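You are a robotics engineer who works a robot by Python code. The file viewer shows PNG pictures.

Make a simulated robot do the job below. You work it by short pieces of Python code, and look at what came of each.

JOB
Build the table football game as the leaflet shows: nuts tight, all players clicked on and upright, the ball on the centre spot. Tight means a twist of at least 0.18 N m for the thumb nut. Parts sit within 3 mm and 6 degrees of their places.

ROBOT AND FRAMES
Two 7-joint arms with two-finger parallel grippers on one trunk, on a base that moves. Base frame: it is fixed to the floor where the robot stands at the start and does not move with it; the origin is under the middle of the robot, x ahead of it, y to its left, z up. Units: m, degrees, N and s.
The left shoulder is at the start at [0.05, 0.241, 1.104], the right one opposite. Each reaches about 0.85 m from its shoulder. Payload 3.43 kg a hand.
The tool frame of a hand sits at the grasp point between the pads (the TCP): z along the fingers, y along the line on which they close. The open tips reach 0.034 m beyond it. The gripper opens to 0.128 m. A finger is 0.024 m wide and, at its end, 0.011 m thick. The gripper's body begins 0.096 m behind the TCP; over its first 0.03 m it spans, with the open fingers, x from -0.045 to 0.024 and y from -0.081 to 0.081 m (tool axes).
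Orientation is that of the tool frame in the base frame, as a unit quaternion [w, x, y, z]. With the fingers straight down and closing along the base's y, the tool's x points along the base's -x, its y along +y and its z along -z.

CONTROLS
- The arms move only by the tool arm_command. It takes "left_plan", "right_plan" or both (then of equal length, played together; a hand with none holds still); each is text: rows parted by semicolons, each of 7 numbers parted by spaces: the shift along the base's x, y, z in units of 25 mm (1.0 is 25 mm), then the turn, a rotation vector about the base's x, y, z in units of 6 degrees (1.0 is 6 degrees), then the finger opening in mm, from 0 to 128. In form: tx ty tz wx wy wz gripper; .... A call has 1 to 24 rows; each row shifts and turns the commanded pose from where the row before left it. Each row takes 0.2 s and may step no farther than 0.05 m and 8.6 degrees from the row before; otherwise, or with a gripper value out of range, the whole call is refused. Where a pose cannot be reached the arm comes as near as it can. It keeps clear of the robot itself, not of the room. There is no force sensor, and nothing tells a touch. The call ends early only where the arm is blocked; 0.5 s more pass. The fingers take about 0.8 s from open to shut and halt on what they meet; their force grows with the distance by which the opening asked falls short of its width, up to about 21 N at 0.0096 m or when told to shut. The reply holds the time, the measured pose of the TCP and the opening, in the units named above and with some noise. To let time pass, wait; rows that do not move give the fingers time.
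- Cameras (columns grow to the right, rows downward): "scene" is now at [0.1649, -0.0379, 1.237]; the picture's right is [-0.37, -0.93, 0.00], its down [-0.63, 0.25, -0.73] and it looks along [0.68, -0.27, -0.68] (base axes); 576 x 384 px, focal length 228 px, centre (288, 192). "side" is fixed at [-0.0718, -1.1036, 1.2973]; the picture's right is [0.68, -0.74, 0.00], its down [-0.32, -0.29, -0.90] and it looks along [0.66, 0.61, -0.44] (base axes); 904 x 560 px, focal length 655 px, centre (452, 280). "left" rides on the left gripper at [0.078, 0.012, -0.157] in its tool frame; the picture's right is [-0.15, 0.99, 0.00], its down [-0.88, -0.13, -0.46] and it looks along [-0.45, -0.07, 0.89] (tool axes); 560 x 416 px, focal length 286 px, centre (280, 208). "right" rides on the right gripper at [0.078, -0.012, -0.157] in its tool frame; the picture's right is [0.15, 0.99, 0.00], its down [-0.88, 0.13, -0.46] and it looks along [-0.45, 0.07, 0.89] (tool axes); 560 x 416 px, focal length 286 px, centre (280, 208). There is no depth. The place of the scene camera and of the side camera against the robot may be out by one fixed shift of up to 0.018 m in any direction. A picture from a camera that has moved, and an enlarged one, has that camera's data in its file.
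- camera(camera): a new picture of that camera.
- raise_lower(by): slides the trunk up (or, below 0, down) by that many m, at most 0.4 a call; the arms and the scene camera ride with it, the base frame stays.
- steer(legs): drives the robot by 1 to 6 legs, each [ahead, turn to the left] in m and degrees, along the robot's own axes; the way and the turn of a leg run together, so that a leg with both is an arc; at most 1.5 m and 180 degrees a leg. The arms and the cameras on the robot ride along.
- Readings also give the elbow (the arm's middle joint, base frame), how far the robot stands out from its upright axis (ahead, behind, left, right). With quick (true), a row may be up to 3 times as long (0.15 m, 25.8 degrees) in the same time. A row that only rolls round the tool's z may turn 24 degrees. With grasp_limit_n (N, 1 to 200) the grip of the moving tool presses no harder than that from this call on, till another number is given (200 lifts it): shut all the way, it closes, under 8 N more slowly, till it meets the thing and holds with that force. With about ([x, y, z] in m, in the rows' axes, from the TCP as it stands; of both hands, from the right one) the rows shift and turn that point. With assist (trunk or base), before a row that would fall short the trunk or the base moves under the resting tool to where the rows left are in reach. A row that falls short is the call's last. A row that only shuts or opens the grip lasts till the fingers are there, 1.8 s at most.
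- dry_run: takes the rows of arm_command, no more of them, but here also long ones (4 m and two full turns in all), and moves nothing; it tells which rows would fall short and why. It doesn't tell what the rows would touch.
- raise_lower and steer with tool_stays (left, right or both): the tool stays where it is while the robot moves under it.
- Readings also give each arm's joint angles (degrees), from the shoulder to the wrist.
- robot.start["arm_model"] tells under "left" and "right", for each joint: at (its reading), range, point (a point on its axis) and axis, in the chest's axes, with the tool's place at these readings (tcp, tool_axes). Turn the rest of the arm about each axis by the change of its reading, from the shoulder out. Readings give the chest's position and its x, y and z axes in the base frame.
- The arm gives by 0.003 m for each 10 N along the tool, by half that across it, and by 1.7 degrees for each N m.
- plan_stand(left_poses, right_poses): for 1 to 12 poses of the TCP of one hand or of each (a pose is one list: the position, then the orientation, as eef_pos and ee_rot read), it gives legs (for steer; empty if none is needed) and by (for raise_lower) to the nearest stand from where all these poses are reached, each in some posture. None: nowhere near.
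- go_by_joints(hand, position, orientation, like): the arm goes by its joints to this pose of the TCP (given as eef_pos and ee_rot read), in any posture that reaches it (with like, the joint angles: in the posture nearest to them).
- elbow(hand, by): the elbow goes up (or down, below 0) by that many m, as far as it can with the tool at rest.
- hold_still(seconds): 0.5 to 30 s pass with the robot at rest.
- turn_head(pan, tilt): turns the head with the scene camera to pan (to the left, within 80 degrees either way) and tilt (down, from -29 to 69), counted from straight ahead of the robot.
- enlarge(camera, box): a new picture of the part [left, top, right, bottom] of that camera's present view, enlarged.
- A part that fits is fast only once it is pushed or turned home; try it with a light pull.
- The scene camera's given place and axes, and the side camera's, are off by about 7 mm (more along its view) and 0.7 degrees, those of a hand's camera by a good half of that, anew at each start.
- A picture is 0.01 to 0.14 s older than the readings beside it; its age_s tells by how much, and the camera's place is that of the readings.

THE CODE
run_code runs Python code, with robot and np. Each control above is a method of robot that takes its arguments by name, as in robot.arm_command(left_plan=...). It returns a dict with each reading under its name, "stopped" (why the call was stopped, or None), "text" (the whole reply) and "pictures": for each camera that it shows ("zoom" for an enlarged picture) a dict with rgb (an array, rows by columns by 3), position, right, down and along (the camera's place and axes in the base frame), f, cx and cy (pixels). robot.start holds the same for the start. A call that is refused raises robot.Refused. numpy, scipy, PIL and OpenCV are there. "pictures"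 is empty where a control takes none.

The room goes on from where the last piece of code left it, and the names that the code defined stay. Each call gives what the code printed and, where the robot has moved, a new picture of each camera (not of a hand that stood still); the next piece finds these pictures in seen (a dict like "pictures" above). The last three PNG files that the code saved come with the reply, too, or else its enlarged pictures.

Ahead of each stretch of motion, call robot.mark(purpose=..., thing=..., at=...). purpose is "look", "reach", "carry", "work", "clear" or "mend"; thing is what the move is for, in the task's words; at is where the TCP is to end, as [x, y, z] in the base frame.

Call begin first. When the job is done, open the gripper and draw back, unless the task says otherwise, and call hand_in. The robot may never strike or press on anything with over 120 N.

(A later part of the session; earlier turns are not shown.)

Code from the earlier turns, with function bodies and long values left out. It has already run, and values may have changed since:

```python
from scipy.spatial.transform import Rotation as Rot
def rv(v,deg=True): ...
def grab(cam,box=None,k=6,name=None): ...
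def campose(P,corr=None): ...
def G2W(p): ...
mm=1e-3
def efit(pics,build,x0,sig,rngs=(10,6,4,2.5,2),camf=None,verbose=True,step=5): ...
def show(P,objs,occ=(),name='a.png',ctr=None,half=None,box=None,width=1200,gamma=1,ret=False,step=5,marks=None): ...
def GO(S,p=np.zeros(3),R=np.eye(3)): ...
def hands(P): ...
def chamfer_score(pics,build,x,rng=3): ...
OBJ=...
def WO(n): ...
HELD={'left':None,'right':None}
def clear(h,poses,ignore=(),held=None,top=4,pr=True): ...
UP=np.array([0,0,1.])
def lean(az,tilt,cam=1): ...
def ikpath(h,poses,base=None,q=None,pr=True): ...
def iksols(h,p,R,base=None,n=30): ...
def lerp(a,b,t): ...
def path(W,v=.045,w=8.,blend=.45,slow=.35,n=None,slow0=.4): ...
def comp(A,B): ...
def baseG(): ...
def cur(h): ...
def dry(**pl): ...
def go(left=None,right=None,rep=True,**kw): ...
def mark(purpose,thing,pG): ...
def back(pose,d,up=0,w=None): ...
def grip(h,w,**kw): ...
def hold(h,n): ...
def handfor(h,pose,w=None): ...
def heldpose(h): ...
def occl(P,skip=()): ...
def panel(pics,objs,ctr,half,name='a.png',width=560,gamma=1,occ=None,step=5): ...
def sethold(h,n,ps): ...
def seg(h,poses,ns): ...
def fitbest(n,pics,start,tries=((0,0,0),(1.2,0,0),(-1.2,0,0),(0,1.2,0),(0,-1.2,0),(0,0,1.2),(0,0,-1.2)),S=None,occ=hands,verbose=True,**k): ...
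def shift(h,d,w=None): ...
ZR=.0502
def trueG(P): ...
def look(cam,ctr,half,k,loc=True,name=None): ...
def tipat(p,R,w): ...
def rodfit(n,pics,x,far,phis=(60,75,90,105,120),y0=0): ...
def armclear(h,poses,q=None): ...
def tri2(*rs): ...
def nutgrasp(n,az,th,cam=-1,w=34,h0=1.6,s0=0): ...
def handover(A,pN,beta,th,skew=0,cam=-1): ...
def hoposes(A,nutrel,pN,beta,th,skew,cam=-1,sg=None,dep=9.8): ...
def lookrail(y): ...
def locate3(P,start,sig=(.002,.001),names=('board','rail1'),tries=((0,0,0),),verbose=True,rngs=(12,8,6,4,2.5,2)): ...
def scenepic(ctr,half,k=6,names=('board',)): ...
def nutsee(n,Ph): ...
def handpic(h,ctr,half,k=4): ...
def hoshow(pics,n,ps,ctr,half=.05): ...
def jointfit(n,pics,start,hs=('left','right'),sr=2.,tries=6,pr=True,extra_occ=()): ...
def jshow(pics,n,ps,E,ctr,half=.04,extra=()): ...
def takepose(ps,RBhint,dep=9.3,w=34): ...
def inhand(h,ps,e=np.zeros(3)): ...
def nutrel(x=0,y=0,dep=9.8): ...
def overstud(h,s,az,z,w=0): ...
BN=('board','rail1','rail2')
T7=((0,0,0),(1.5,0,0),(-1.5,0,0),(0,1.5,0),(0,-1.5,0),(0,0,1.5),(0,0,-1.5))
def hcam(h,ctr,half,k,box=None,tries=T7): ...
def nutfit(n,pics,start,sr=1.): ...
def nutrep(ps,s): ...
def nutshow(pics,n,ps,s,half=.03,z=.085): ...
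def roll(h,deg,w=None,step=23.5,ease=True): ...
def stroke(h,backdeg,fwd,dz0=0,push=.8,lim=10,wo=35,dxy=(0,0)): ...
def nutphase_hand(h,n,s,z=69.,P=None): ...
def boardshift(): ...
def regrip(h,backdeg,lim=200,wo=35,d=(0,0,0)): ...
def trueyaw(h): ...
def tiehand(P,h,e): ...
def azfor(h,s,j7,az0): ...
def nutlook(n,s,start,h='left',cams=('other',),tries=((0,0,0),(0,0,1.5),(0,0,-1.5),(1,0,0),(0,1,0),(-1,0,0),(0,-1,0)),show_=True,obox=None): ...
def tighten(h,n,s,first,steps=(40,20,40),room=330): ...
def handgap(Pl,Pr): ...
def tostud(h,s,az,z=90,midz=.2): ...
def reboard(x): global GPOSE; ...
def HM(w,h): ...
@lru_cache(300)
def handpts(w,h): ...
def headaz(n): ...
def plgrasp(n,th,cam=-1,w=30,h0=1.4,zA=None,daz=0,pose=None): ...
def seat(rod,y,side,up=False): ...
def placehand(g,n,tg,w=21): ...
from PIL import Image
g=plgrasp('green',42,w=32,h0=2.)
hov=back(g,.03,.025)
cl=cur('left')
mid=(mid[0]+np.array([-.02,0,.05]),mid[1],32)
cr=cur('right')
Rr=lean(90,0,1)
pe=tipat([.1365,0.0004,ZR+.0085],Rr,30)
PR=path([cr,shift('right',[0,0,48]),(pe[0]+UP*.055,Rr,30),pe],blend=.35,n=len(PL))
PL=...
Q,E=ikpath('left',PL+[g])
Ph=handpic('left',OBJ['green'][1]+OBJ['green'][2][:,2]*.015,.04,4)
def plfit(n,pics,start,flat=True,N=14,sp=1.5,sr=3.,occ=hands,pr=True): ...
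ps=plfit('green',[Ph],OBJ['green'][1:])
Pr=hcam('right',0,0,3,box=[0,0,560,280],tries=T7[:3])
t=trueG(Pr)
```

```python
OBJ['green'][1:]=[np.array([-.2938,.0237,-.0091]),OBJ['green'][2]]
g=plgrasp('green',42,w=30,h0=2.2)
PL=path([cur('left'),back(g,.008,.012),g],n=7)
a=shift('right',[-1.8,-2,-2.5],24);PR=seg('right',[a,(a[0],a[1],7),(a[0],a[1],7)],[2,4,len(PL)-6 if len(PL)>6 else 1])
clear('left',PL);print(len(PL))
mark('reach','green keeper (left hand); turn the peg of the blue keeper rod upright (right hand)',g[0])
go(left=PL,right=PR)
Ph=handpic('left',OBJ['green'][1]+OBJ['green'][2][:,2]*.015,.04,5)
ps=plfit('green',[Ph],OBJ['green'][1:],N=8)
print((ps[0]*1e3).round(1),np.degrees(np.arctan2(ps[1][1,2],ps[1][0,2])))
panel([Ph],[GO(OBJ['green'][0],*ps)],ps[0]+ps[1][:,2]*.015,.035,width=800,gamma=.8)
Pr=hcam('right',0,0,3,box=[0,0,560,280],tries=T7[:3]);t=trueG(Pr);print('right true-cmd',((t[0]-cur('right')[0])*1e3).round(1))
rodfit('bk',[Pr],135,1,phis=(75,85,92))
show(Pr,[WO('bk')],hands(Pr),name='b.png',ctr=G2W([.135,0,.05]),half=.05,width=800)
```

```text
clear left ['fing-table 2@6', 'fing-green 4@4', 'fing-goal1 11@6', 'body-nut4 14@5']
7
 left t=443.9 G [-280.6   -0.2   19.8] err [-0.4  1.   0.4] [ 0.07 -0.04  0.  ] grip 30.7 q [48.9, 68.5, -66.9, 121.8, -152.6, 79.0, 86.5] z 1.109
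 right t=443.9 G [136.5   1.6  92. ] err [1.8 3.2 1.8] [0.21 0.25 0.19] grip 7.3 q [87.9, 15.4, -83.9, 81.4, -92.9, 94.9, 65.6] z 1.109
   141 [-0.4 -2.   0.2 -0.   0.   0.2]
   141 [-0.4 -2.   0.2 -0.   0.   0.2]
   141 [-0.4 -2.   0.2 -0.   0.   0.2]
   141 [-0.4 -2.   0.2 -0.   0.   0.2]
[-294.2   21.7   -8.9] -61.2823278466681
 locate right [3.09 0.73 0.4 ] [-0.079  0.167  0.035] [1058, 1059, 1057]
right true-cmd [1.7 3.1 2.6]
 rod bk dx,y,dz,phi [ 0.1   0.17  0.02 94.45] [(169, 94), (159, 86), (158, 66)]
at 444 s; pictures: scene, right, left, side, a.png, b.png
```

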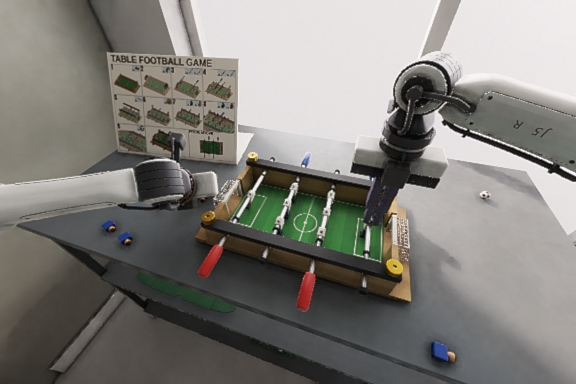

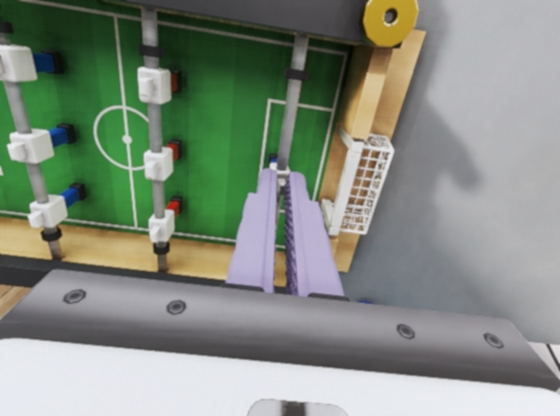

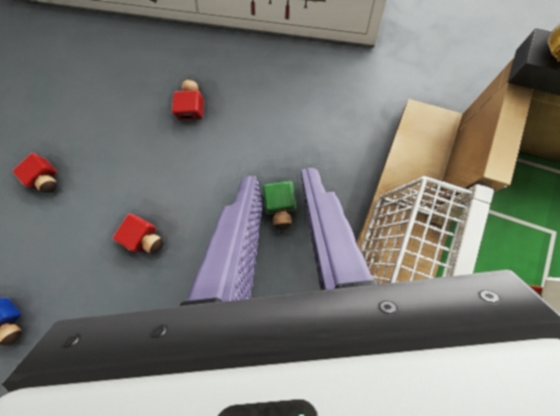

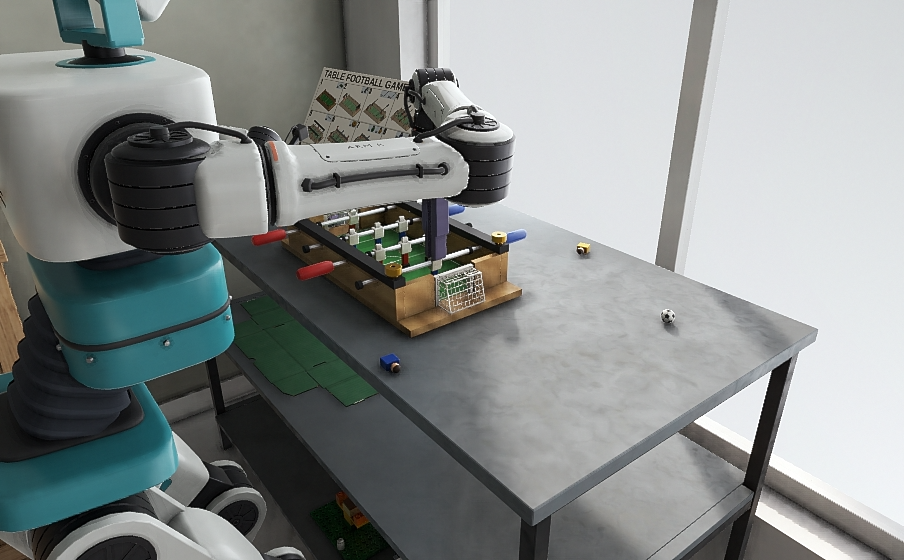

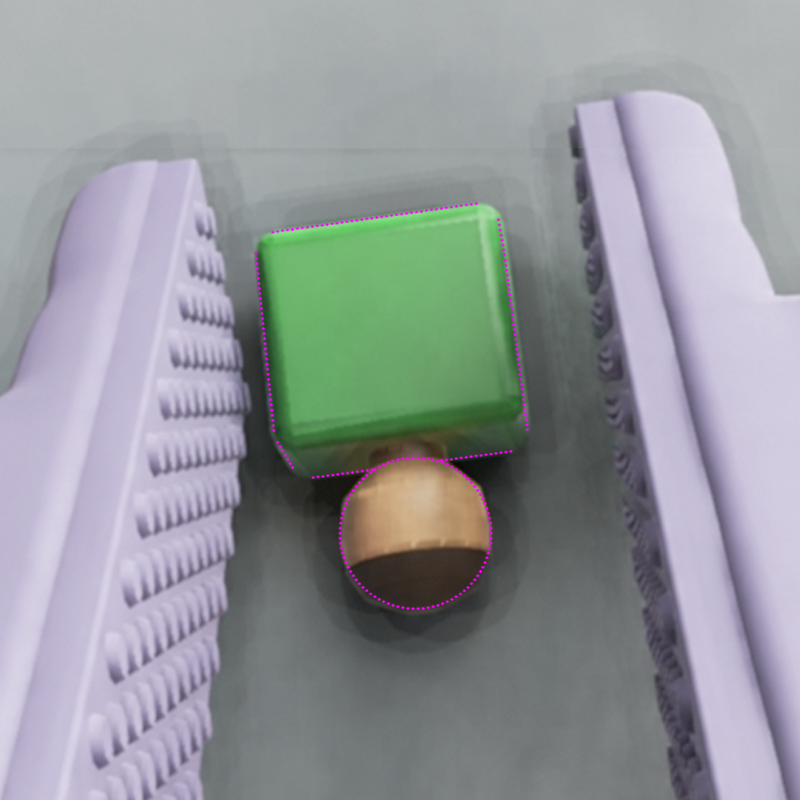

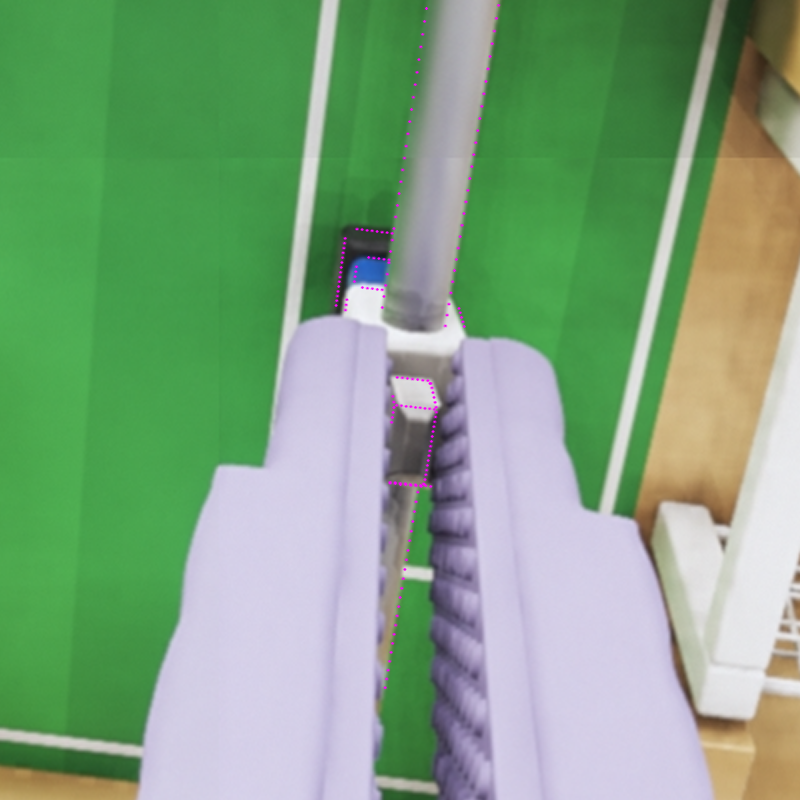

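```python
OBJ['green'][1:]=ps
g=plgrasp('green',42,w=25,h0=2.0)
mark('reach','green keeper',g[0])
go(left=[g,g],rep=False);grip('left',0,grasp_limit_n=5,rep=False);grip('left',0,grasp_limit_n=200)
hold('left','green')
Ph=handpic('left',OBJ['green'][1]+OBJ['green'][2][:,2]*.015,.04,5)
ps=plfit('green',[Ph],OBJ['green'][1:],N=8)
print((ps[0]*1e3).round(1),np.degrees(np.arctan2(ps[1][1,2],ps[1][0,2])))
panel([Ph],[GO(OBJ['green'][0],*ps)],ps[0]+ps[1][:,2]*.015,.035,width=800,gamma=.8)
bx=baseG()
for th in(55,60,65):
  gy=plgrasp('yellow',th,daz=5);print(th,end='');clear('right',[gy],ignore=('yellow',))
  for z in(1.10,1.06,1.03,1.0):
    print('   ',z,iksols('right',gy[0],gy[1],(bx[0],bx[1],bx[2],z),n=8)[:2])
```

```text
left t=445.9 G [-280.5   -3.    19.4] err [0.1 0.2 0.2] [ 0.07 -0.04 -0.18] grip 21.7 q [48.7, 69.0, -66.9, 122.5, -152.7, 79.1, 86.9] z 1.109
   107 [ 0.1  1.3  0.3 -0.  -0.   0.2]
   107 [ 0.1  1.3  0.3 -0.  -0.   0.2]
   107 [ 0.1  1.3  0.3 -0.  -0.   0.2]
   107 [ 0.1  1.3  0.3 -0.  -0.   0.2]
[-294.1   22.9   -8.6] -61.091231989124644
55 clear right ['fing-table 1@0', 'body-bk 17@0', 'body-nut2 41@0', 'body-rail1 42@0']
    1.1 []
    1.06 []
    1.03 []
    1.0 [array([ 82.,  -1., -65.,  14., -96.,  36., -25.]), array([ 85.,  -1., -94.,  14., -66.,  32., -26.])]
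60 clear right ['fing-table 1@0', 'body-bk 16@0', 'body-rail1 35@0', 'body-nut2 35@0']
    1.1 []
    1.06 [array([ 74.,  -3., -53.,  10., -95.,  26., -40.]), array([ 78.,  -2., -96.,  10., -49.,  22., -43.])]
    1.03 [array([  69.,   -3.,  -22.,   23., -135.,   35.,  -30.]), array([  89.,    0., -141.,   24.,    3.,   16.,  -49.])]
    1.0 [array([  70.,   -1.,  -27.,   28., -135.,   39.,  -24.]), array([  94.,    1., -143.,   29.,    1.,   16.,  -45.])]
65 clear right ['fing-table 1@0', 'body-bk 16@0', 'body-table 29@0', 'body-rail1 30@0']
    1.1 []
    1.06 [array([  64.,   -5.,  -10.,   22., -133.,   29.,  -45.]), array([  81.,    3., -122.,   22.,   -1.,   11.,  -66.])]
    1.03 [array([  64.,   -3.,  -15.,   30., -137.,   33.,  -34.]), array([  88.,    4., -134.,   30.,   19.,    9.,  -73.])]
    1.0 [array([  65.,   -1.,  -21.,   35., -137.,   36.,  -27.]), array([  94.,    5., -138.,   35.,   18.,    8.,  -68.])]
at 446 s; pictures: scene, left, side, a.png
```

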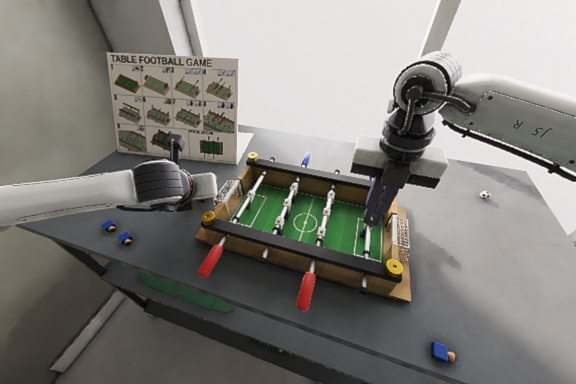

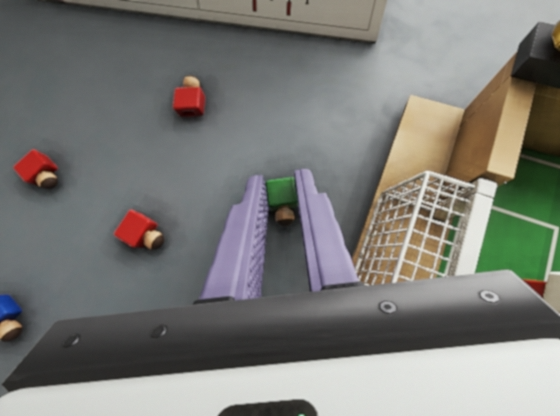

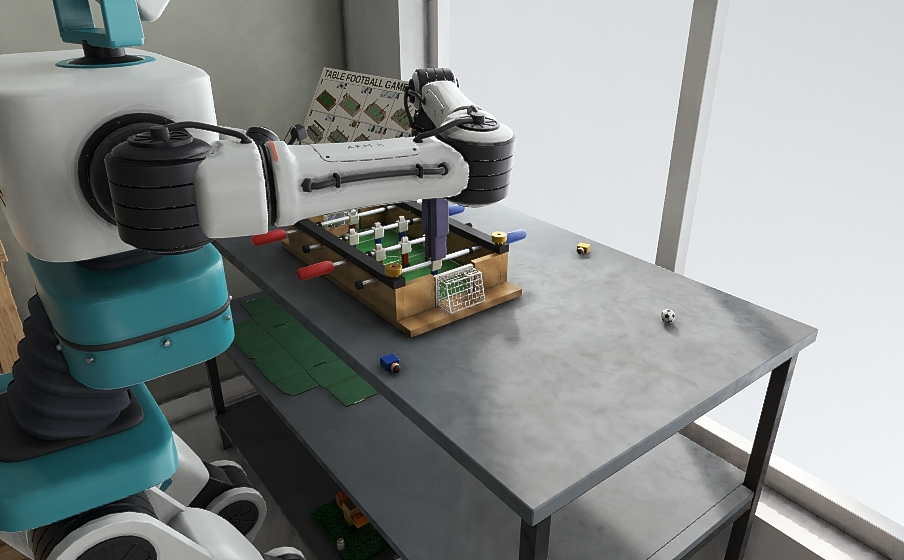

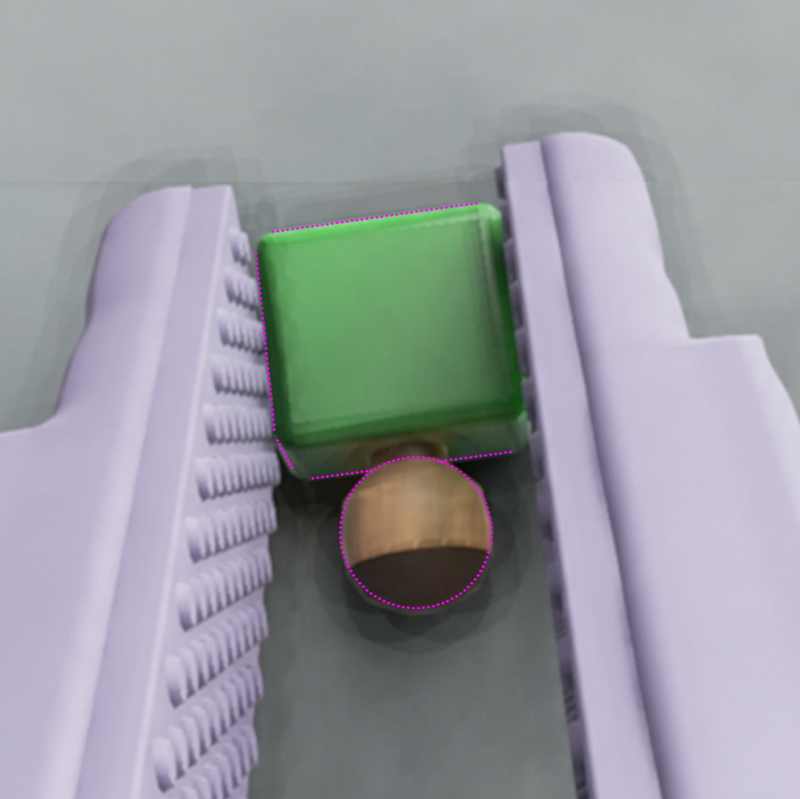

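```python
ps=(ps[0]*[1,1,0]+[0,0,-.0088],ps[1]);sethold('left','green',ps);print('in hand',(HELD['left'][1]*1e3).round(1))
def pegpose(rod,y,side,d): p,R=seat(rod,y,side);return (p+R[:,2]*d*mm,R)
cl=cur('left');hv=handfor('left',pegpose('bk',0,-1,13));hv2=handfor('left',pegpose('bk',0,-1,60))
up=(cl[0]+np.array([0,-.005,.125]),cl[1],0);m=lerp(up,hv2,.55);m=(m[0]+np.array([0,-.0,.035]),m[1],0)
WL=[cl,up,m,hv2,hv];PL=path(WL)
cr=cur('right');gy=plgrasp('yellow',63,daz=5,w=34,h0=2);pre=back(gy,.13,.09)
WR=[(cr[0],cr[1],22),(cr[0]+UP*.07,cr[1],30),pre]
PR=[(cr[0],cr[1],22)]+path(WR,n=len(PL)-5)
print(len(PL),len(PR),(pre[0]*1e3).round())
Q,E=ikpath('left',PL);print(np.degrees(Q[::3]).round(0));ikpath('right',PR);clear('left',PL);clear('right',PR);armclear('left',PL);armclear('right',PR);handgap(PL,PR);dry(left=PL);dry(right=PR)
Image.new('RGB',(8,8)).save('t.png')
```

```text
in hand [ 3.1  0.7 40.5]
18 14 [223. 225. 161.]
 ik left maxerr 0.1@0 end [ 73.  32. -74.  91. -79.  61. 142.] min j4 91 j7 81..144 j6 61..105
[[  51.   70.  -65.  124. -149.   82.   85.]
 [  69.   64.  -59.  124. -126.  100.   85.]
 [  79.   50.  -62.  112. -108.  105.  104.]
 [  85.   42.  -66.  101.  -92.   98.  120.]
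 [  83.   36.  -69.   95.  -82.   84.  134.]
 [  77.   31.  -71.   92.  -78.   66.  144.]]
 ik right maxerr 0.0@13 end [  82.   38.  -85.   82. -125.   30.   33.] min j4 80 j7 33..66 j6 30..96
 clear left ['held-bk 6@17', 'fing-bk 6@17', 'body-nut4 23@0', 'body-rail2 24@0']
 clear right ['fing-bk 3@0', 'fing-goal2 25@0', 'fing-board 28@1', 'fing-nut2 38@5']
 arm clear (np.float64(0.10236930136413729), 'rail2', 0)
 arm clear (np.float64(0.2079380270257672), 'table', 13)
 hand gap [245 245 239 228 221 217 213 209 206 204 205 194 179 161 139 123 132 141]
 dry: every row is in reach
 dry: every row is in reach
at 446 s; pictures: scene, side, t.png
```

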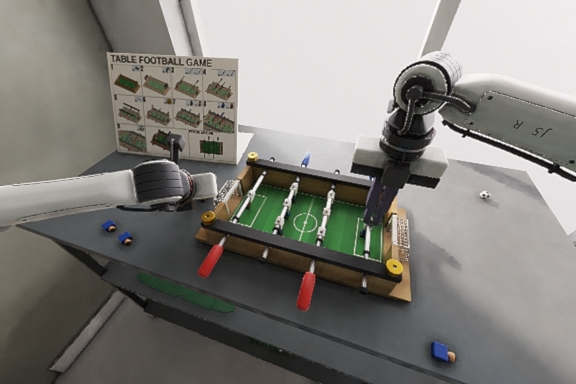

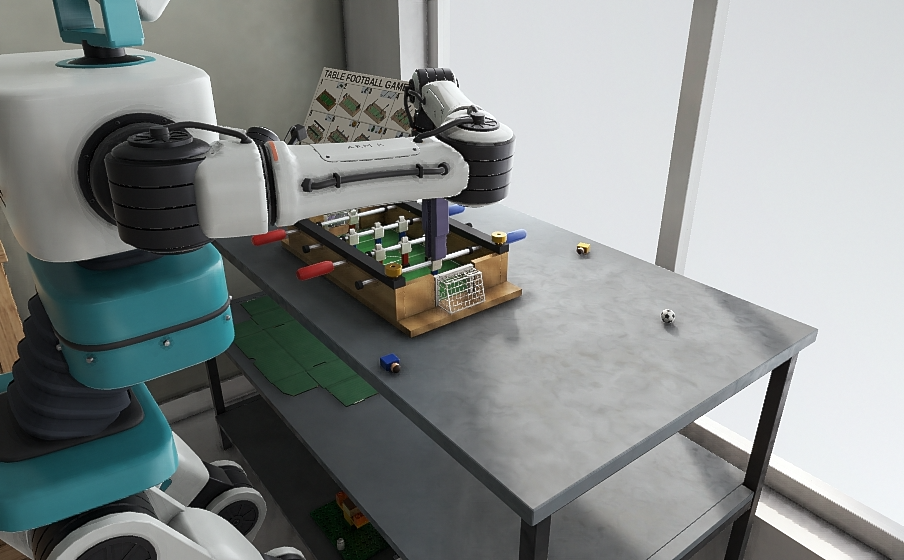

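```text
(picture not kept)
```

```python
mark('carry','green keeper to the blue keeper rod',hv[0])
go(left=PL,right=PR)
def views(h,ctr,side=True):
    Ps=scenepic([0,0,.06],(.28,.19),names=BN);Ph=hcam(h,0,0,4,box=[100,40,460,280],tries=T7[:3]);L=[Ps,Ph]
    if side:
        Pd=look('side',[0,0,.05],(.26,.15),6);locate3(Pd,Pd['d'].copy(),sig=(.001,.0005),names=BN,tries=((0,0,0),));L.append(Pd)
    return L
pics=views('left',None)
t=trueG(pics[1]);print('left true-cmd',((t[0]-cur('left')[0])*1e3).round(1))
panel(pics,[GO(OBJ['green'][0],*heldpose('left')),WO('bk')],np.array([.135,0,.065]),.04,width=620,gamma=.8,occ=lambda P:[])
```

```text
left t=449.9 G [110.6  -1.   98.8] err [-0.3 -0.3 -1.3] [-0.12  0.2  -0.21] grip 21.7 q [62.8, 27.9, -59.0, 91.6, -88.8, 71.1, 142.8] z 1.110
 right t=449.9 G [225.3 224.7 163.6] err [ 1.9 -0.3  2.5] [ 0.09  0.04 -0.02] grip 33.5 q [78.4, 38.0, -79.8, 81.8, -124.8, 31.9, 28.7] z 1.110
 locate scene [-5.97 -0.18  0.61] [0.024 0.049 0.037] [2062, 2063, 2061]
 locate left [-0.49 -0.49  3.77] [ 0.171 -0.011  0.089] [768, 767, 766]
 locate side [-0.08 -0.13 -0.16] [-0.    -0.005 -0.016] [1140]
left true-cmd [ 0.5 -1.7  1.9]
at 450 s; pictures: scene, right, left, side, a.png
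```

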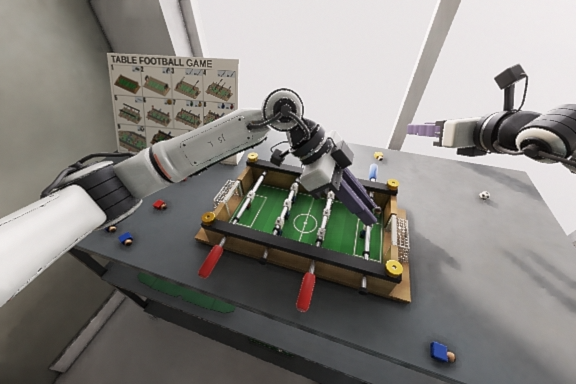

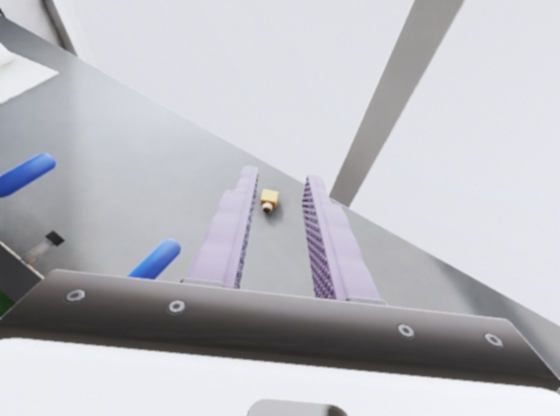

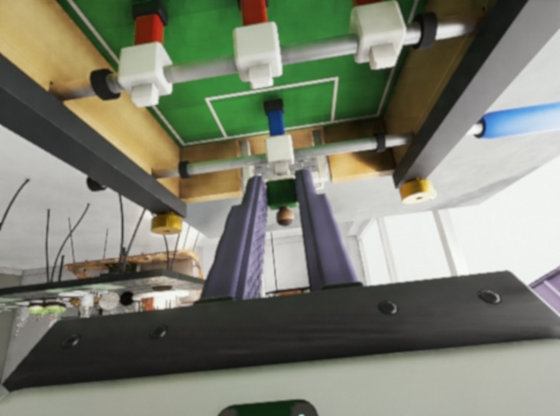

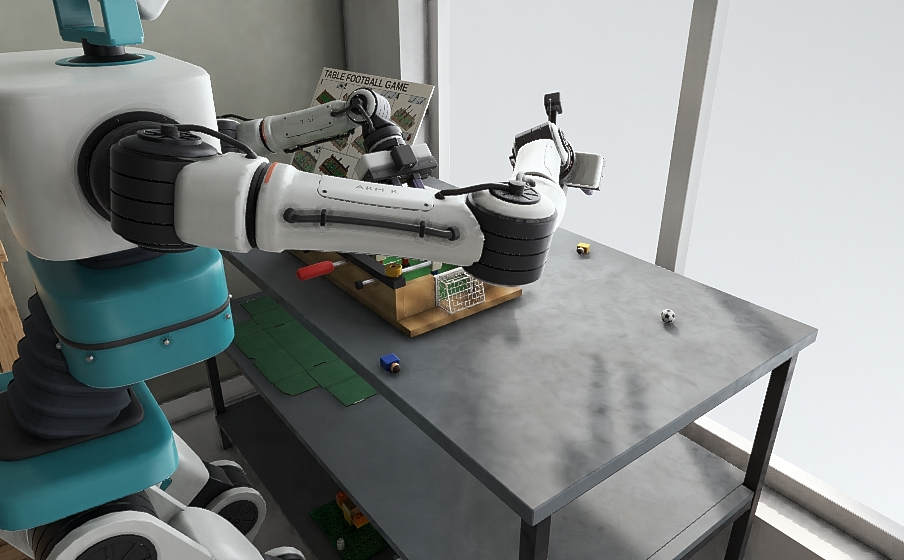

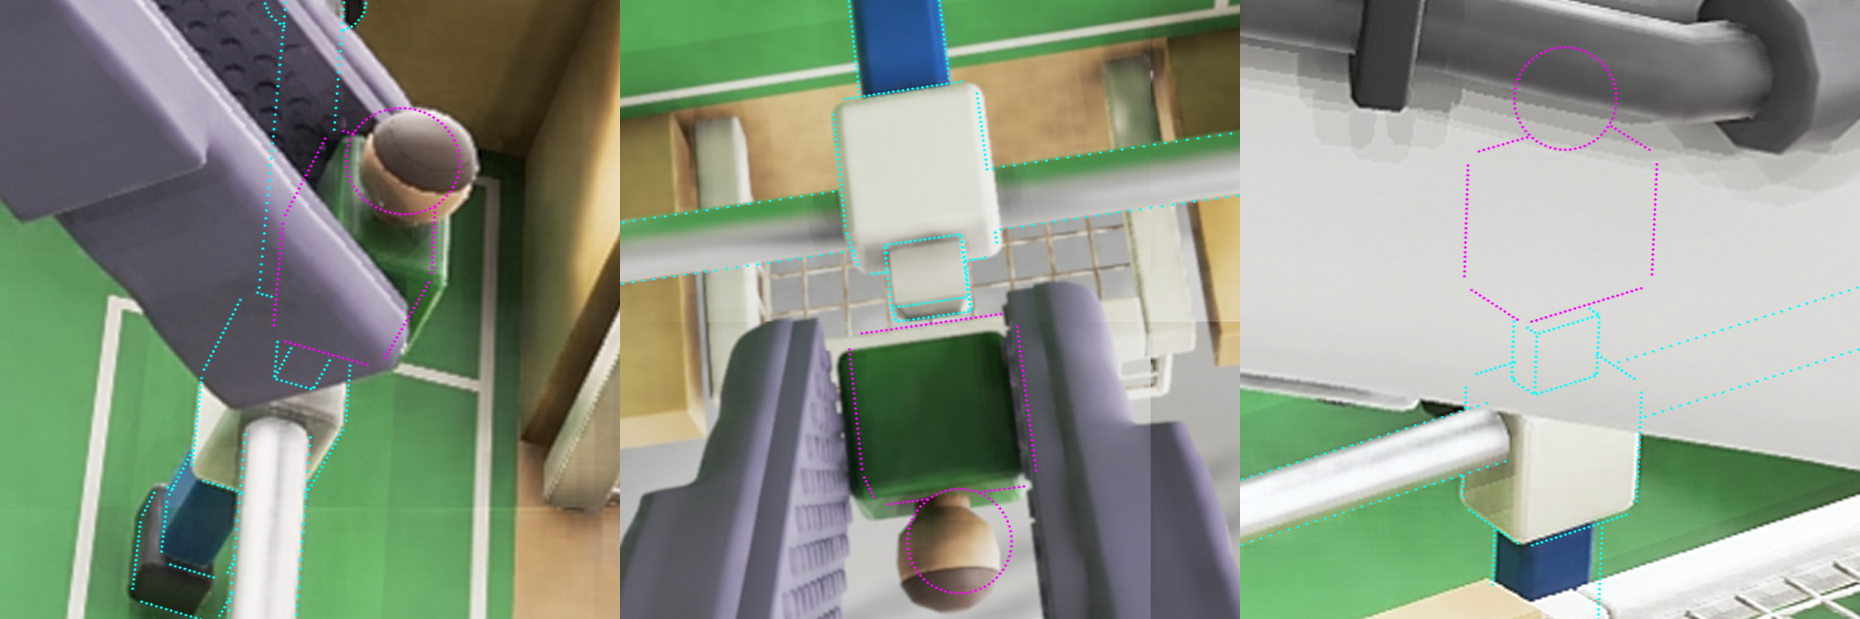

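```python
def plmeas(h,rod,y,side,pics,x,far,N=8,show_=True,rodpics=None):
    n=HELD[h][0];ph0=90+np.degrees(np.arctan2(OBJ[rod][2][0,2],OBJ[rod][2][2,2]))*(1 if far else -1)
    rodfit(rod,rodpics or pics,x,far,phis=(ph0-4,ph0,ph0+4),y0=OBJ[rod][1][1]*1e3)
    t=trueG(pics[1]);st=comp(t,HELD[h][1:]);print(' true-cmd',((t[0]-cur(h)[0])*1e3).round(1),Rot.from_matrix(t[1]@cur(h)[1].T).as_rotvec(degrees=True).round(2))
    ps=plfit(n,pics,st,flat=False,N=N,sr=1.5,sp=1.5)
    s=seat(rod,y,side);d=(ps[0]-s[0])*1e3;z=s[1][:,2];e=np.array([z[2],0,-z[0]])
    print(' vs seat: across %.2f, along rod %.2f, above %.2f; turn'%(d@e,d[1],d@z),Rot.from_matrix(ps[1]@s[1].T).as_rotvec(degrees=True).round(1))
    if show_: panel(pics,[GO(OBJ[n][0],*ps),WO(rod)],s[0]+UP*.008,.04,width=min(800,1900//len(pics)),gamma=.8)
    return ps
ps=plmeas('left','bk',0,-1,pics[:2],135,1,rodpics=pics)
```

```text
rod bk dx,y,dz,phi [-0.04  0.5  -0.05 95.04] [(698, 95), (697, 95), (696, 95)]
 true-cmd [ 0.5 -1.7  1.9] [-0.12  0.21 -0.09]
   149 [ 1.   0.  -0.4  0.1  0.4 -0.5]
   138 [ 1.1 -0.  -0.4 -0.  -0.2 -0.1]
   138 [ 1.1 -0.  -0.4  0.1  0.2  0.1]
   137 [ 1.1 -0.  -0.4  0.1  0.4 -0.1]
 vs seat: across 1.09, along rod -2.07, above 14.65; turn [-0.1  0.  -0.6]
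at 450 s; pictures: a.png
```

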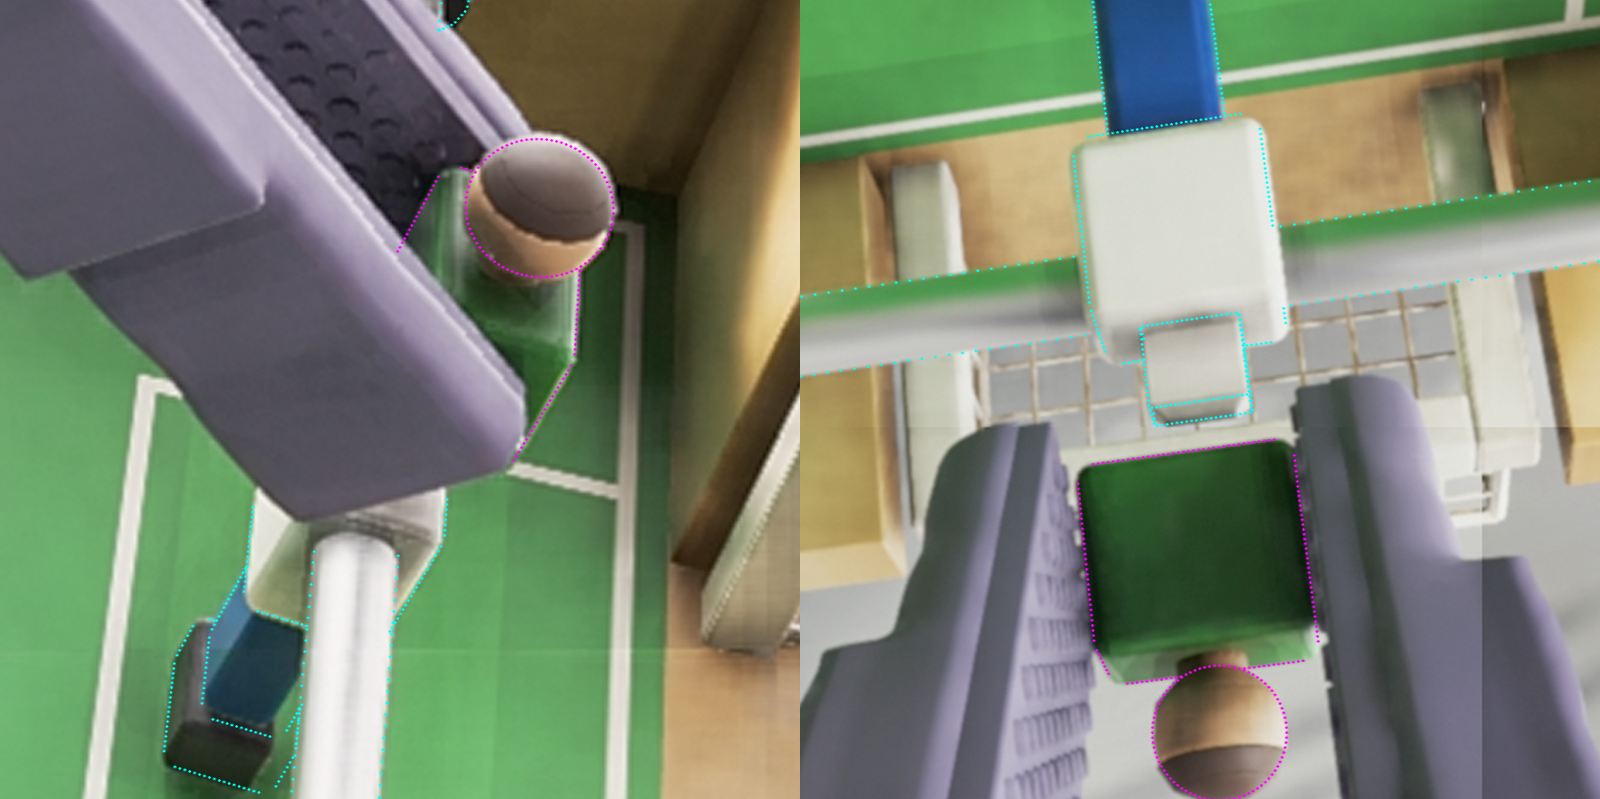

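```python
sethold('left','green',ps)
tg=handfor('left',pegpose('bk',0,-1,9.8));a=handfor('left',pegpose('bk',0,-1,12))
mark('carry','green keeper onto the peg',tg[0])
go(left=seg('left',[a,tg],[1,2]))
pics=views('left',None,side=False)
ps=plmeas('left','bk',0,-1,pics,135,1)
```

```text
left t=450.8 G [108.7   1.4  95.8] err [-0.7  0.3  0.5] [-0.09  0.1  -0.11] grip 21.7 q [62.5, 28.0, -59.1, 91.2, -89.0, 70.7, 142.6] z 1.110
 locate scene [-6.17 -0.14  0.57] [0.021 0.039 0.036] [2070, 2069, 2070]
 locate left [-1.45  0.3   3.33] [ 0.187 -0.096 -0.044] [735, 735, 733]
 rod bk dx,y,dz,phi [-0.1   0.5   0.02 95.04] [(567, 95), (565, 95), (565, 95)]
 true-cmd [-0.1 -0.9  2.9] [-0.11  0.31 -0.12]
   148 [-0.3  1.7 -1.8  0.1 -0.2  0.9]
   147 [-0.4  1.7 -1.8  0.1  0.2  0.6]
   147 [-0.4  1.7 -1.7  0.1  0.2  0.8]
   147 [-0.5  1.7 -1.7  0.1  0.5  0.6]
 vs seat: across -0.59, along rod 0.73, above 10.69; turn [0.  0.2 0.7]
at 451 s; pictures: scene, left, side, a.png
```

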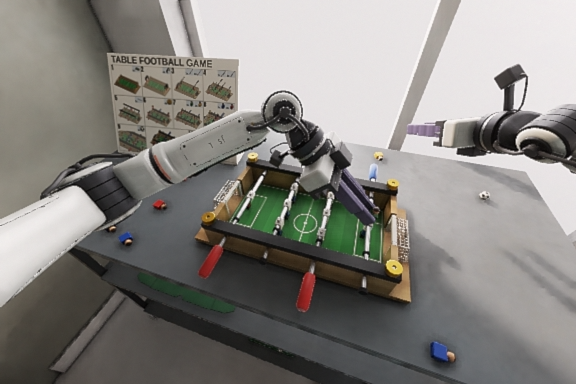

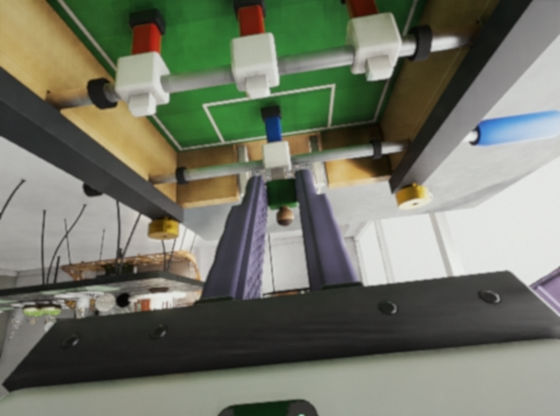

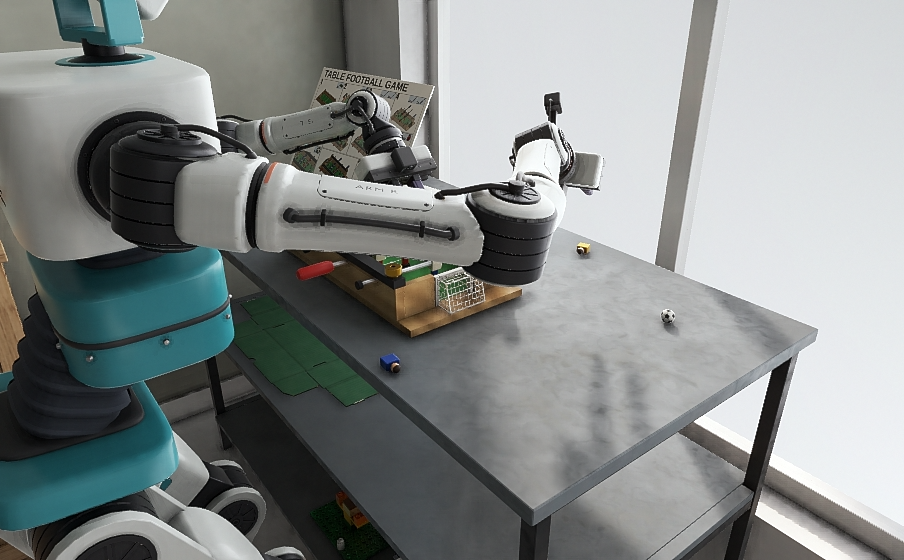

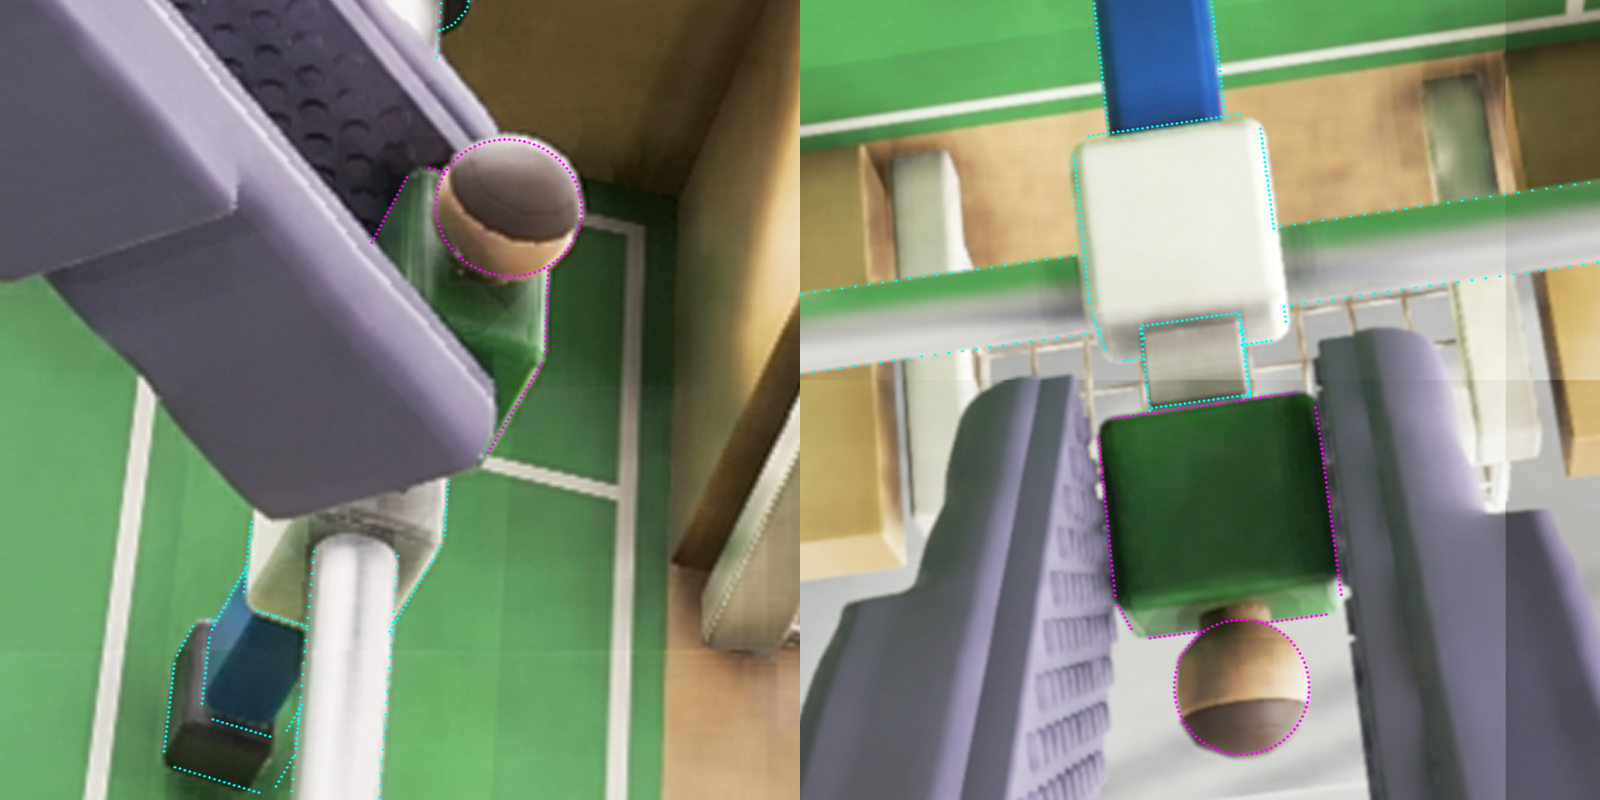

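```python
def plmeas(h,rod,y,side,pics,x,far,N=8,show_=True,rodpics=None,first=False,st=None):
    n=HELD[h][0];ph0=90+np.degrees(np.arctan2(OBJ[rod][2][0,2],OBJ[rod][2][2,2]))*(1 if far else -1)
    rodfit(rod,rodpics or pics,x,far,phis=(ph0-4,ph0,ph0+4),y0=OBJ[rod][1][1]*1e3)
    t=trueG(pics[1]);st=st or (comp(t,HELD[h][1:]) if first else heldpose(h));print(' true-cmd',((t[0]-cur(h)[0])*1e3).round(1),Rot.from_matrix(t[1]@cur(h)[1].T).as_rotvec(degrees=True).round(2))
    ps=plfit(n,pics,st,flat=False,N=N,sr=1.5,sp=1.5)
    s=seat(rod,y,side);d=(ps[0]-s[0])*1e3;z=s[1][:,2];e=np.array([z[2],0,-z[0]])
    print(' vs seat: across %.2f, along rod %.2f, above %.2f; turn'%(d@e,d[1],d@z),Rot.from_matrix(ps[1]@s[1].T).as_rotvec(degrees=True).round(1))
    if show_: panel(pics,[GO(OBJ[n][0],*ps),WO(rod)],s[0]+UP*.008,.04,width=min(800,1900//len(pics)),gamma=.8)
    return ps
def setpos(h,ps,f=1.):
    """take the measured place of the held thing (share f of the change); keep its turn"""
    n=HELD[h][0];p,R=heldpose(h);sethold(h,n,(p+f*(ps[0]-p),R))
setpos('left',ps,.85)
a=handfor('left',pegpose('bk',0,-1,9.6));tg=handfor('left',pegpose('bk',0,-1,5.5))
mark('work','push the green keeper onto the peg',tg[0])
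go(left=seg('left',[a,tg],[1,3]))
pics=views('left',None,side=False)
ps=plmeas('left','bk',0,-1,pics,135,1)
```

```text
left t=451.8 G [110.2   1.2  92.6] err [0.8 0.7 2.3] [-0.1   0.02 -0.29] grip 21.7 q [62.0, 28.1, -59.4, 91.2, -89.3, 70.2, 142.3] z 1.110
 locate scene [-6.01 -0.14  0.58] [0.021 0.044 0.035] [2053, 2053, 2051]
 locate left [ 0.13 -1.19 -1.09] [-0.198 -0.079 -0.06 ] [320, 319, 314]
 rod bk dx,y,dz,phi [-0.07  0.75  0.02 95.29] [(345, 95), (337, 98), (324, 90)]
 true-cmd [ 0.3 -0.7 -2.1] [-0.07 -0.04 -0.24]
   119 [ 0.   0.2 -4.5  0.   0.8  0.4]
   68 [ 0.5  0.4 -0.2 -0.6  0.2  0.1]
   67 [ 0.5  0.3 -0.3 -1.  -0.6  0.1]
   65 [ 0.5  0.3 -0.2 -0.5 -0.1  0.5]
 vs seat: across 0.22, along rod -0.04, above 1.03; turn [0.  0.5 0.4]
at 452 s; pictures: scene, left, side, a.png
```

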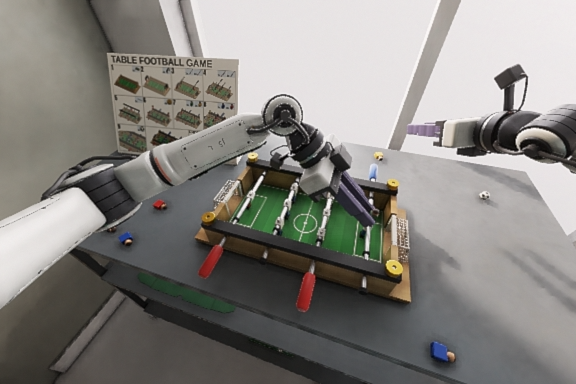

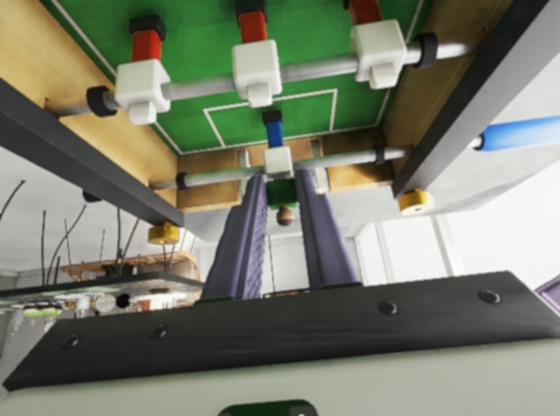

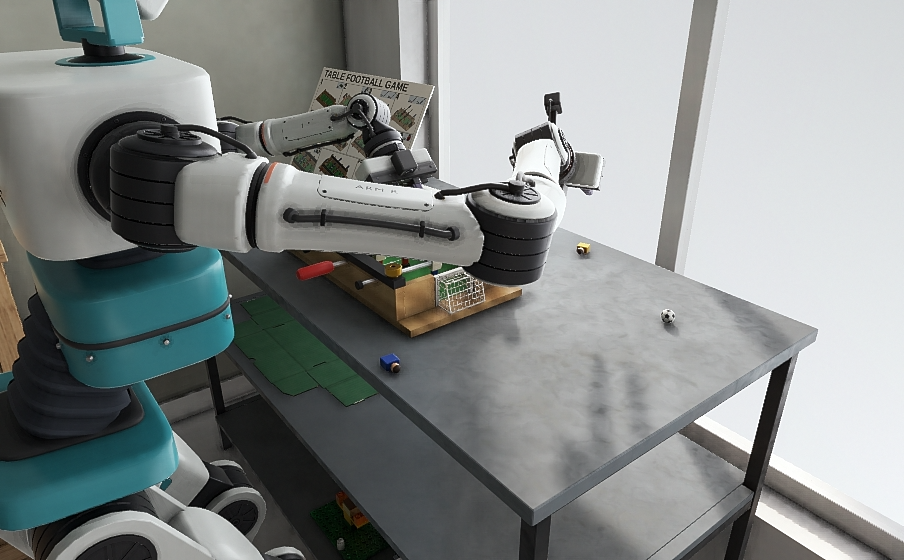

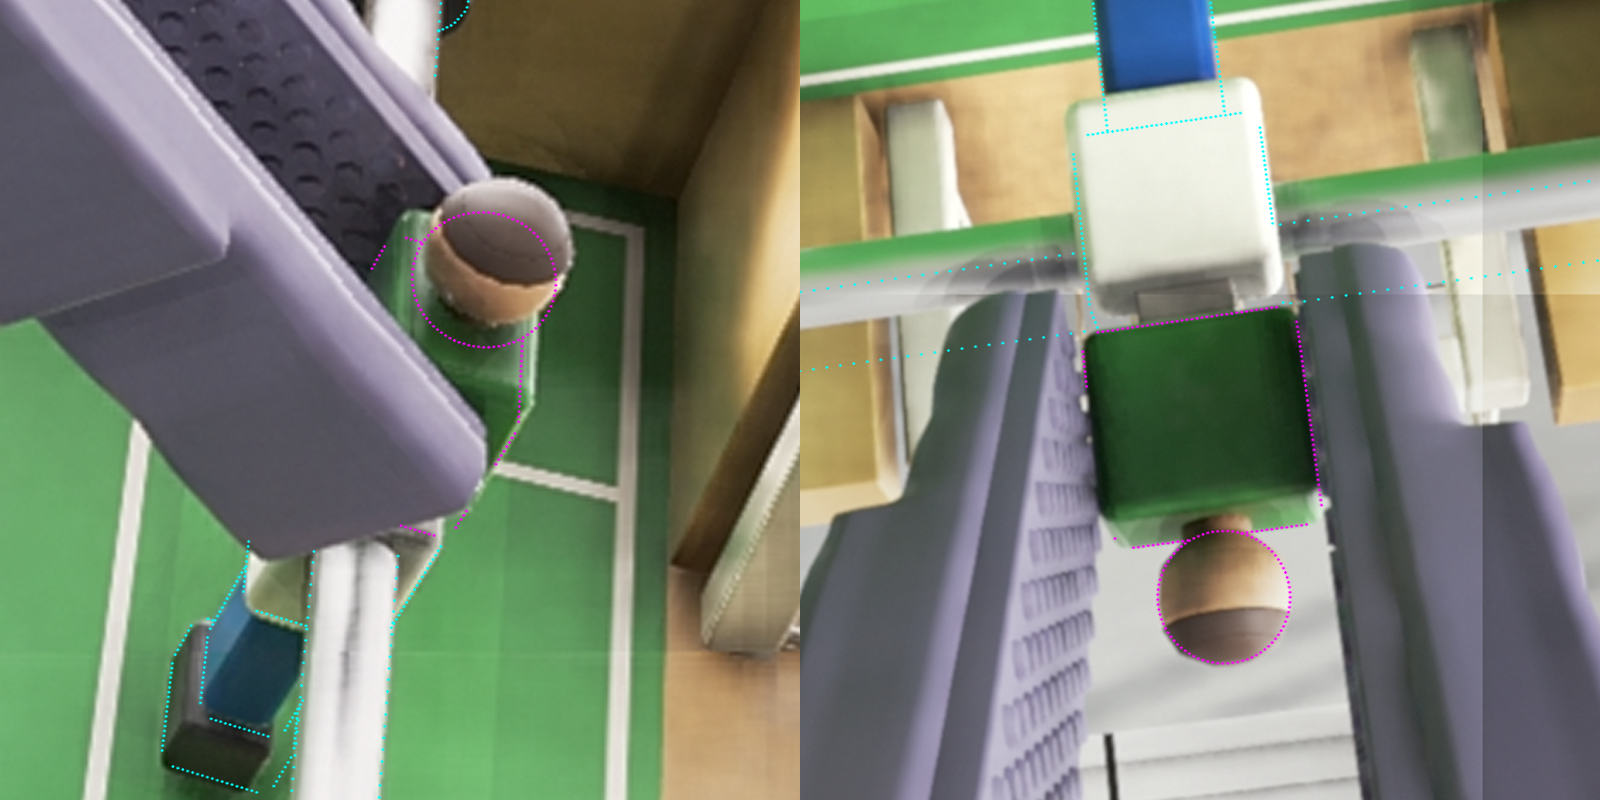

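```python
print(T7)
ELAST={'left':np.array([0,-1.,2.6]),'right':np.array([1.7,2.5,2.5])}
def hcam2(h,k=4,box=[100,40,460,280],tries=((0,0,0),(0,0,2),(0,0,-2),(2,0,0),(-2,0,0),(0,2,0),(0,-2,0)),names=None):
    P=grab(h,box,k);occl(P);o,Rr=campose(P);o2,R2=tiehand(P,h,ELAST[h]);d0=np.r_[o2-o,Rot.from_matrix(R2@Rr.T).as_rotvec()]
    locate3(P,d0,sig=(.002,.004),names=names or BN,tries=tries,rngs=(16,10,6,4,2.5,2));ELAST[h]=(trueG(P)[0]-cur(h)[0])*1e3;return P
def views(h,side=False,**k):
    L=[scenepic([0,0,.06],(.28,.19),names=BN),hcam2(h,**k)]
    if side:
        Pd=look('side',[0,0,.05],(.26,.15),6);locate3(Pd,Pd['d'].copy(),sig=(.001,.0005),names=BN,tries=((0,0,0),));L.append(Pd)
    return L
pics=views('left')
ps=plmeas('left','bk',0,-1,pics,135,1)
```

```text
((0, 0, 0), (1.5, 0, 0), (-1.5, 0, 0), (0, 1.5, 0), (0, -1.5, 0), (0, 0, 1.5), (0, 0, -1.5))
 locate scene [-6.02 -0.15  0.58] [0.022 0.043 0.036] [2050, 2049, 2048]
 locate left [-1.19 -1.34  4.97] [ 0.152 -0.212  0.172] [731, 732, 730, 729, 731, 729, 732]
 rod bk dx,y,dz,phi [-0.09  0.37  0.04 95.25] [(533, 95), (532, 95), (502, 99)]
 true-cmd [ 0.4 -1.3  2.9] [ 0.    0.33 -0.01]
   128 [ 0.4 -0.2  0.1  0.1  0.2  0.5]
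   127 [ 0.4 -0.2  0.1  0.2  0.1  0.4]
   126 [ 0.4 -0.1  0.1  0.1  0.3  0.1]
   126 [ 0.4 -0.2  0.1  0.1  0.5  0.9]
 vs seat: across 0.33, along rod -0.02, above 5.60; turn [ 0.1 -0.   0.5]
at 452 s; pictures: a.png
```

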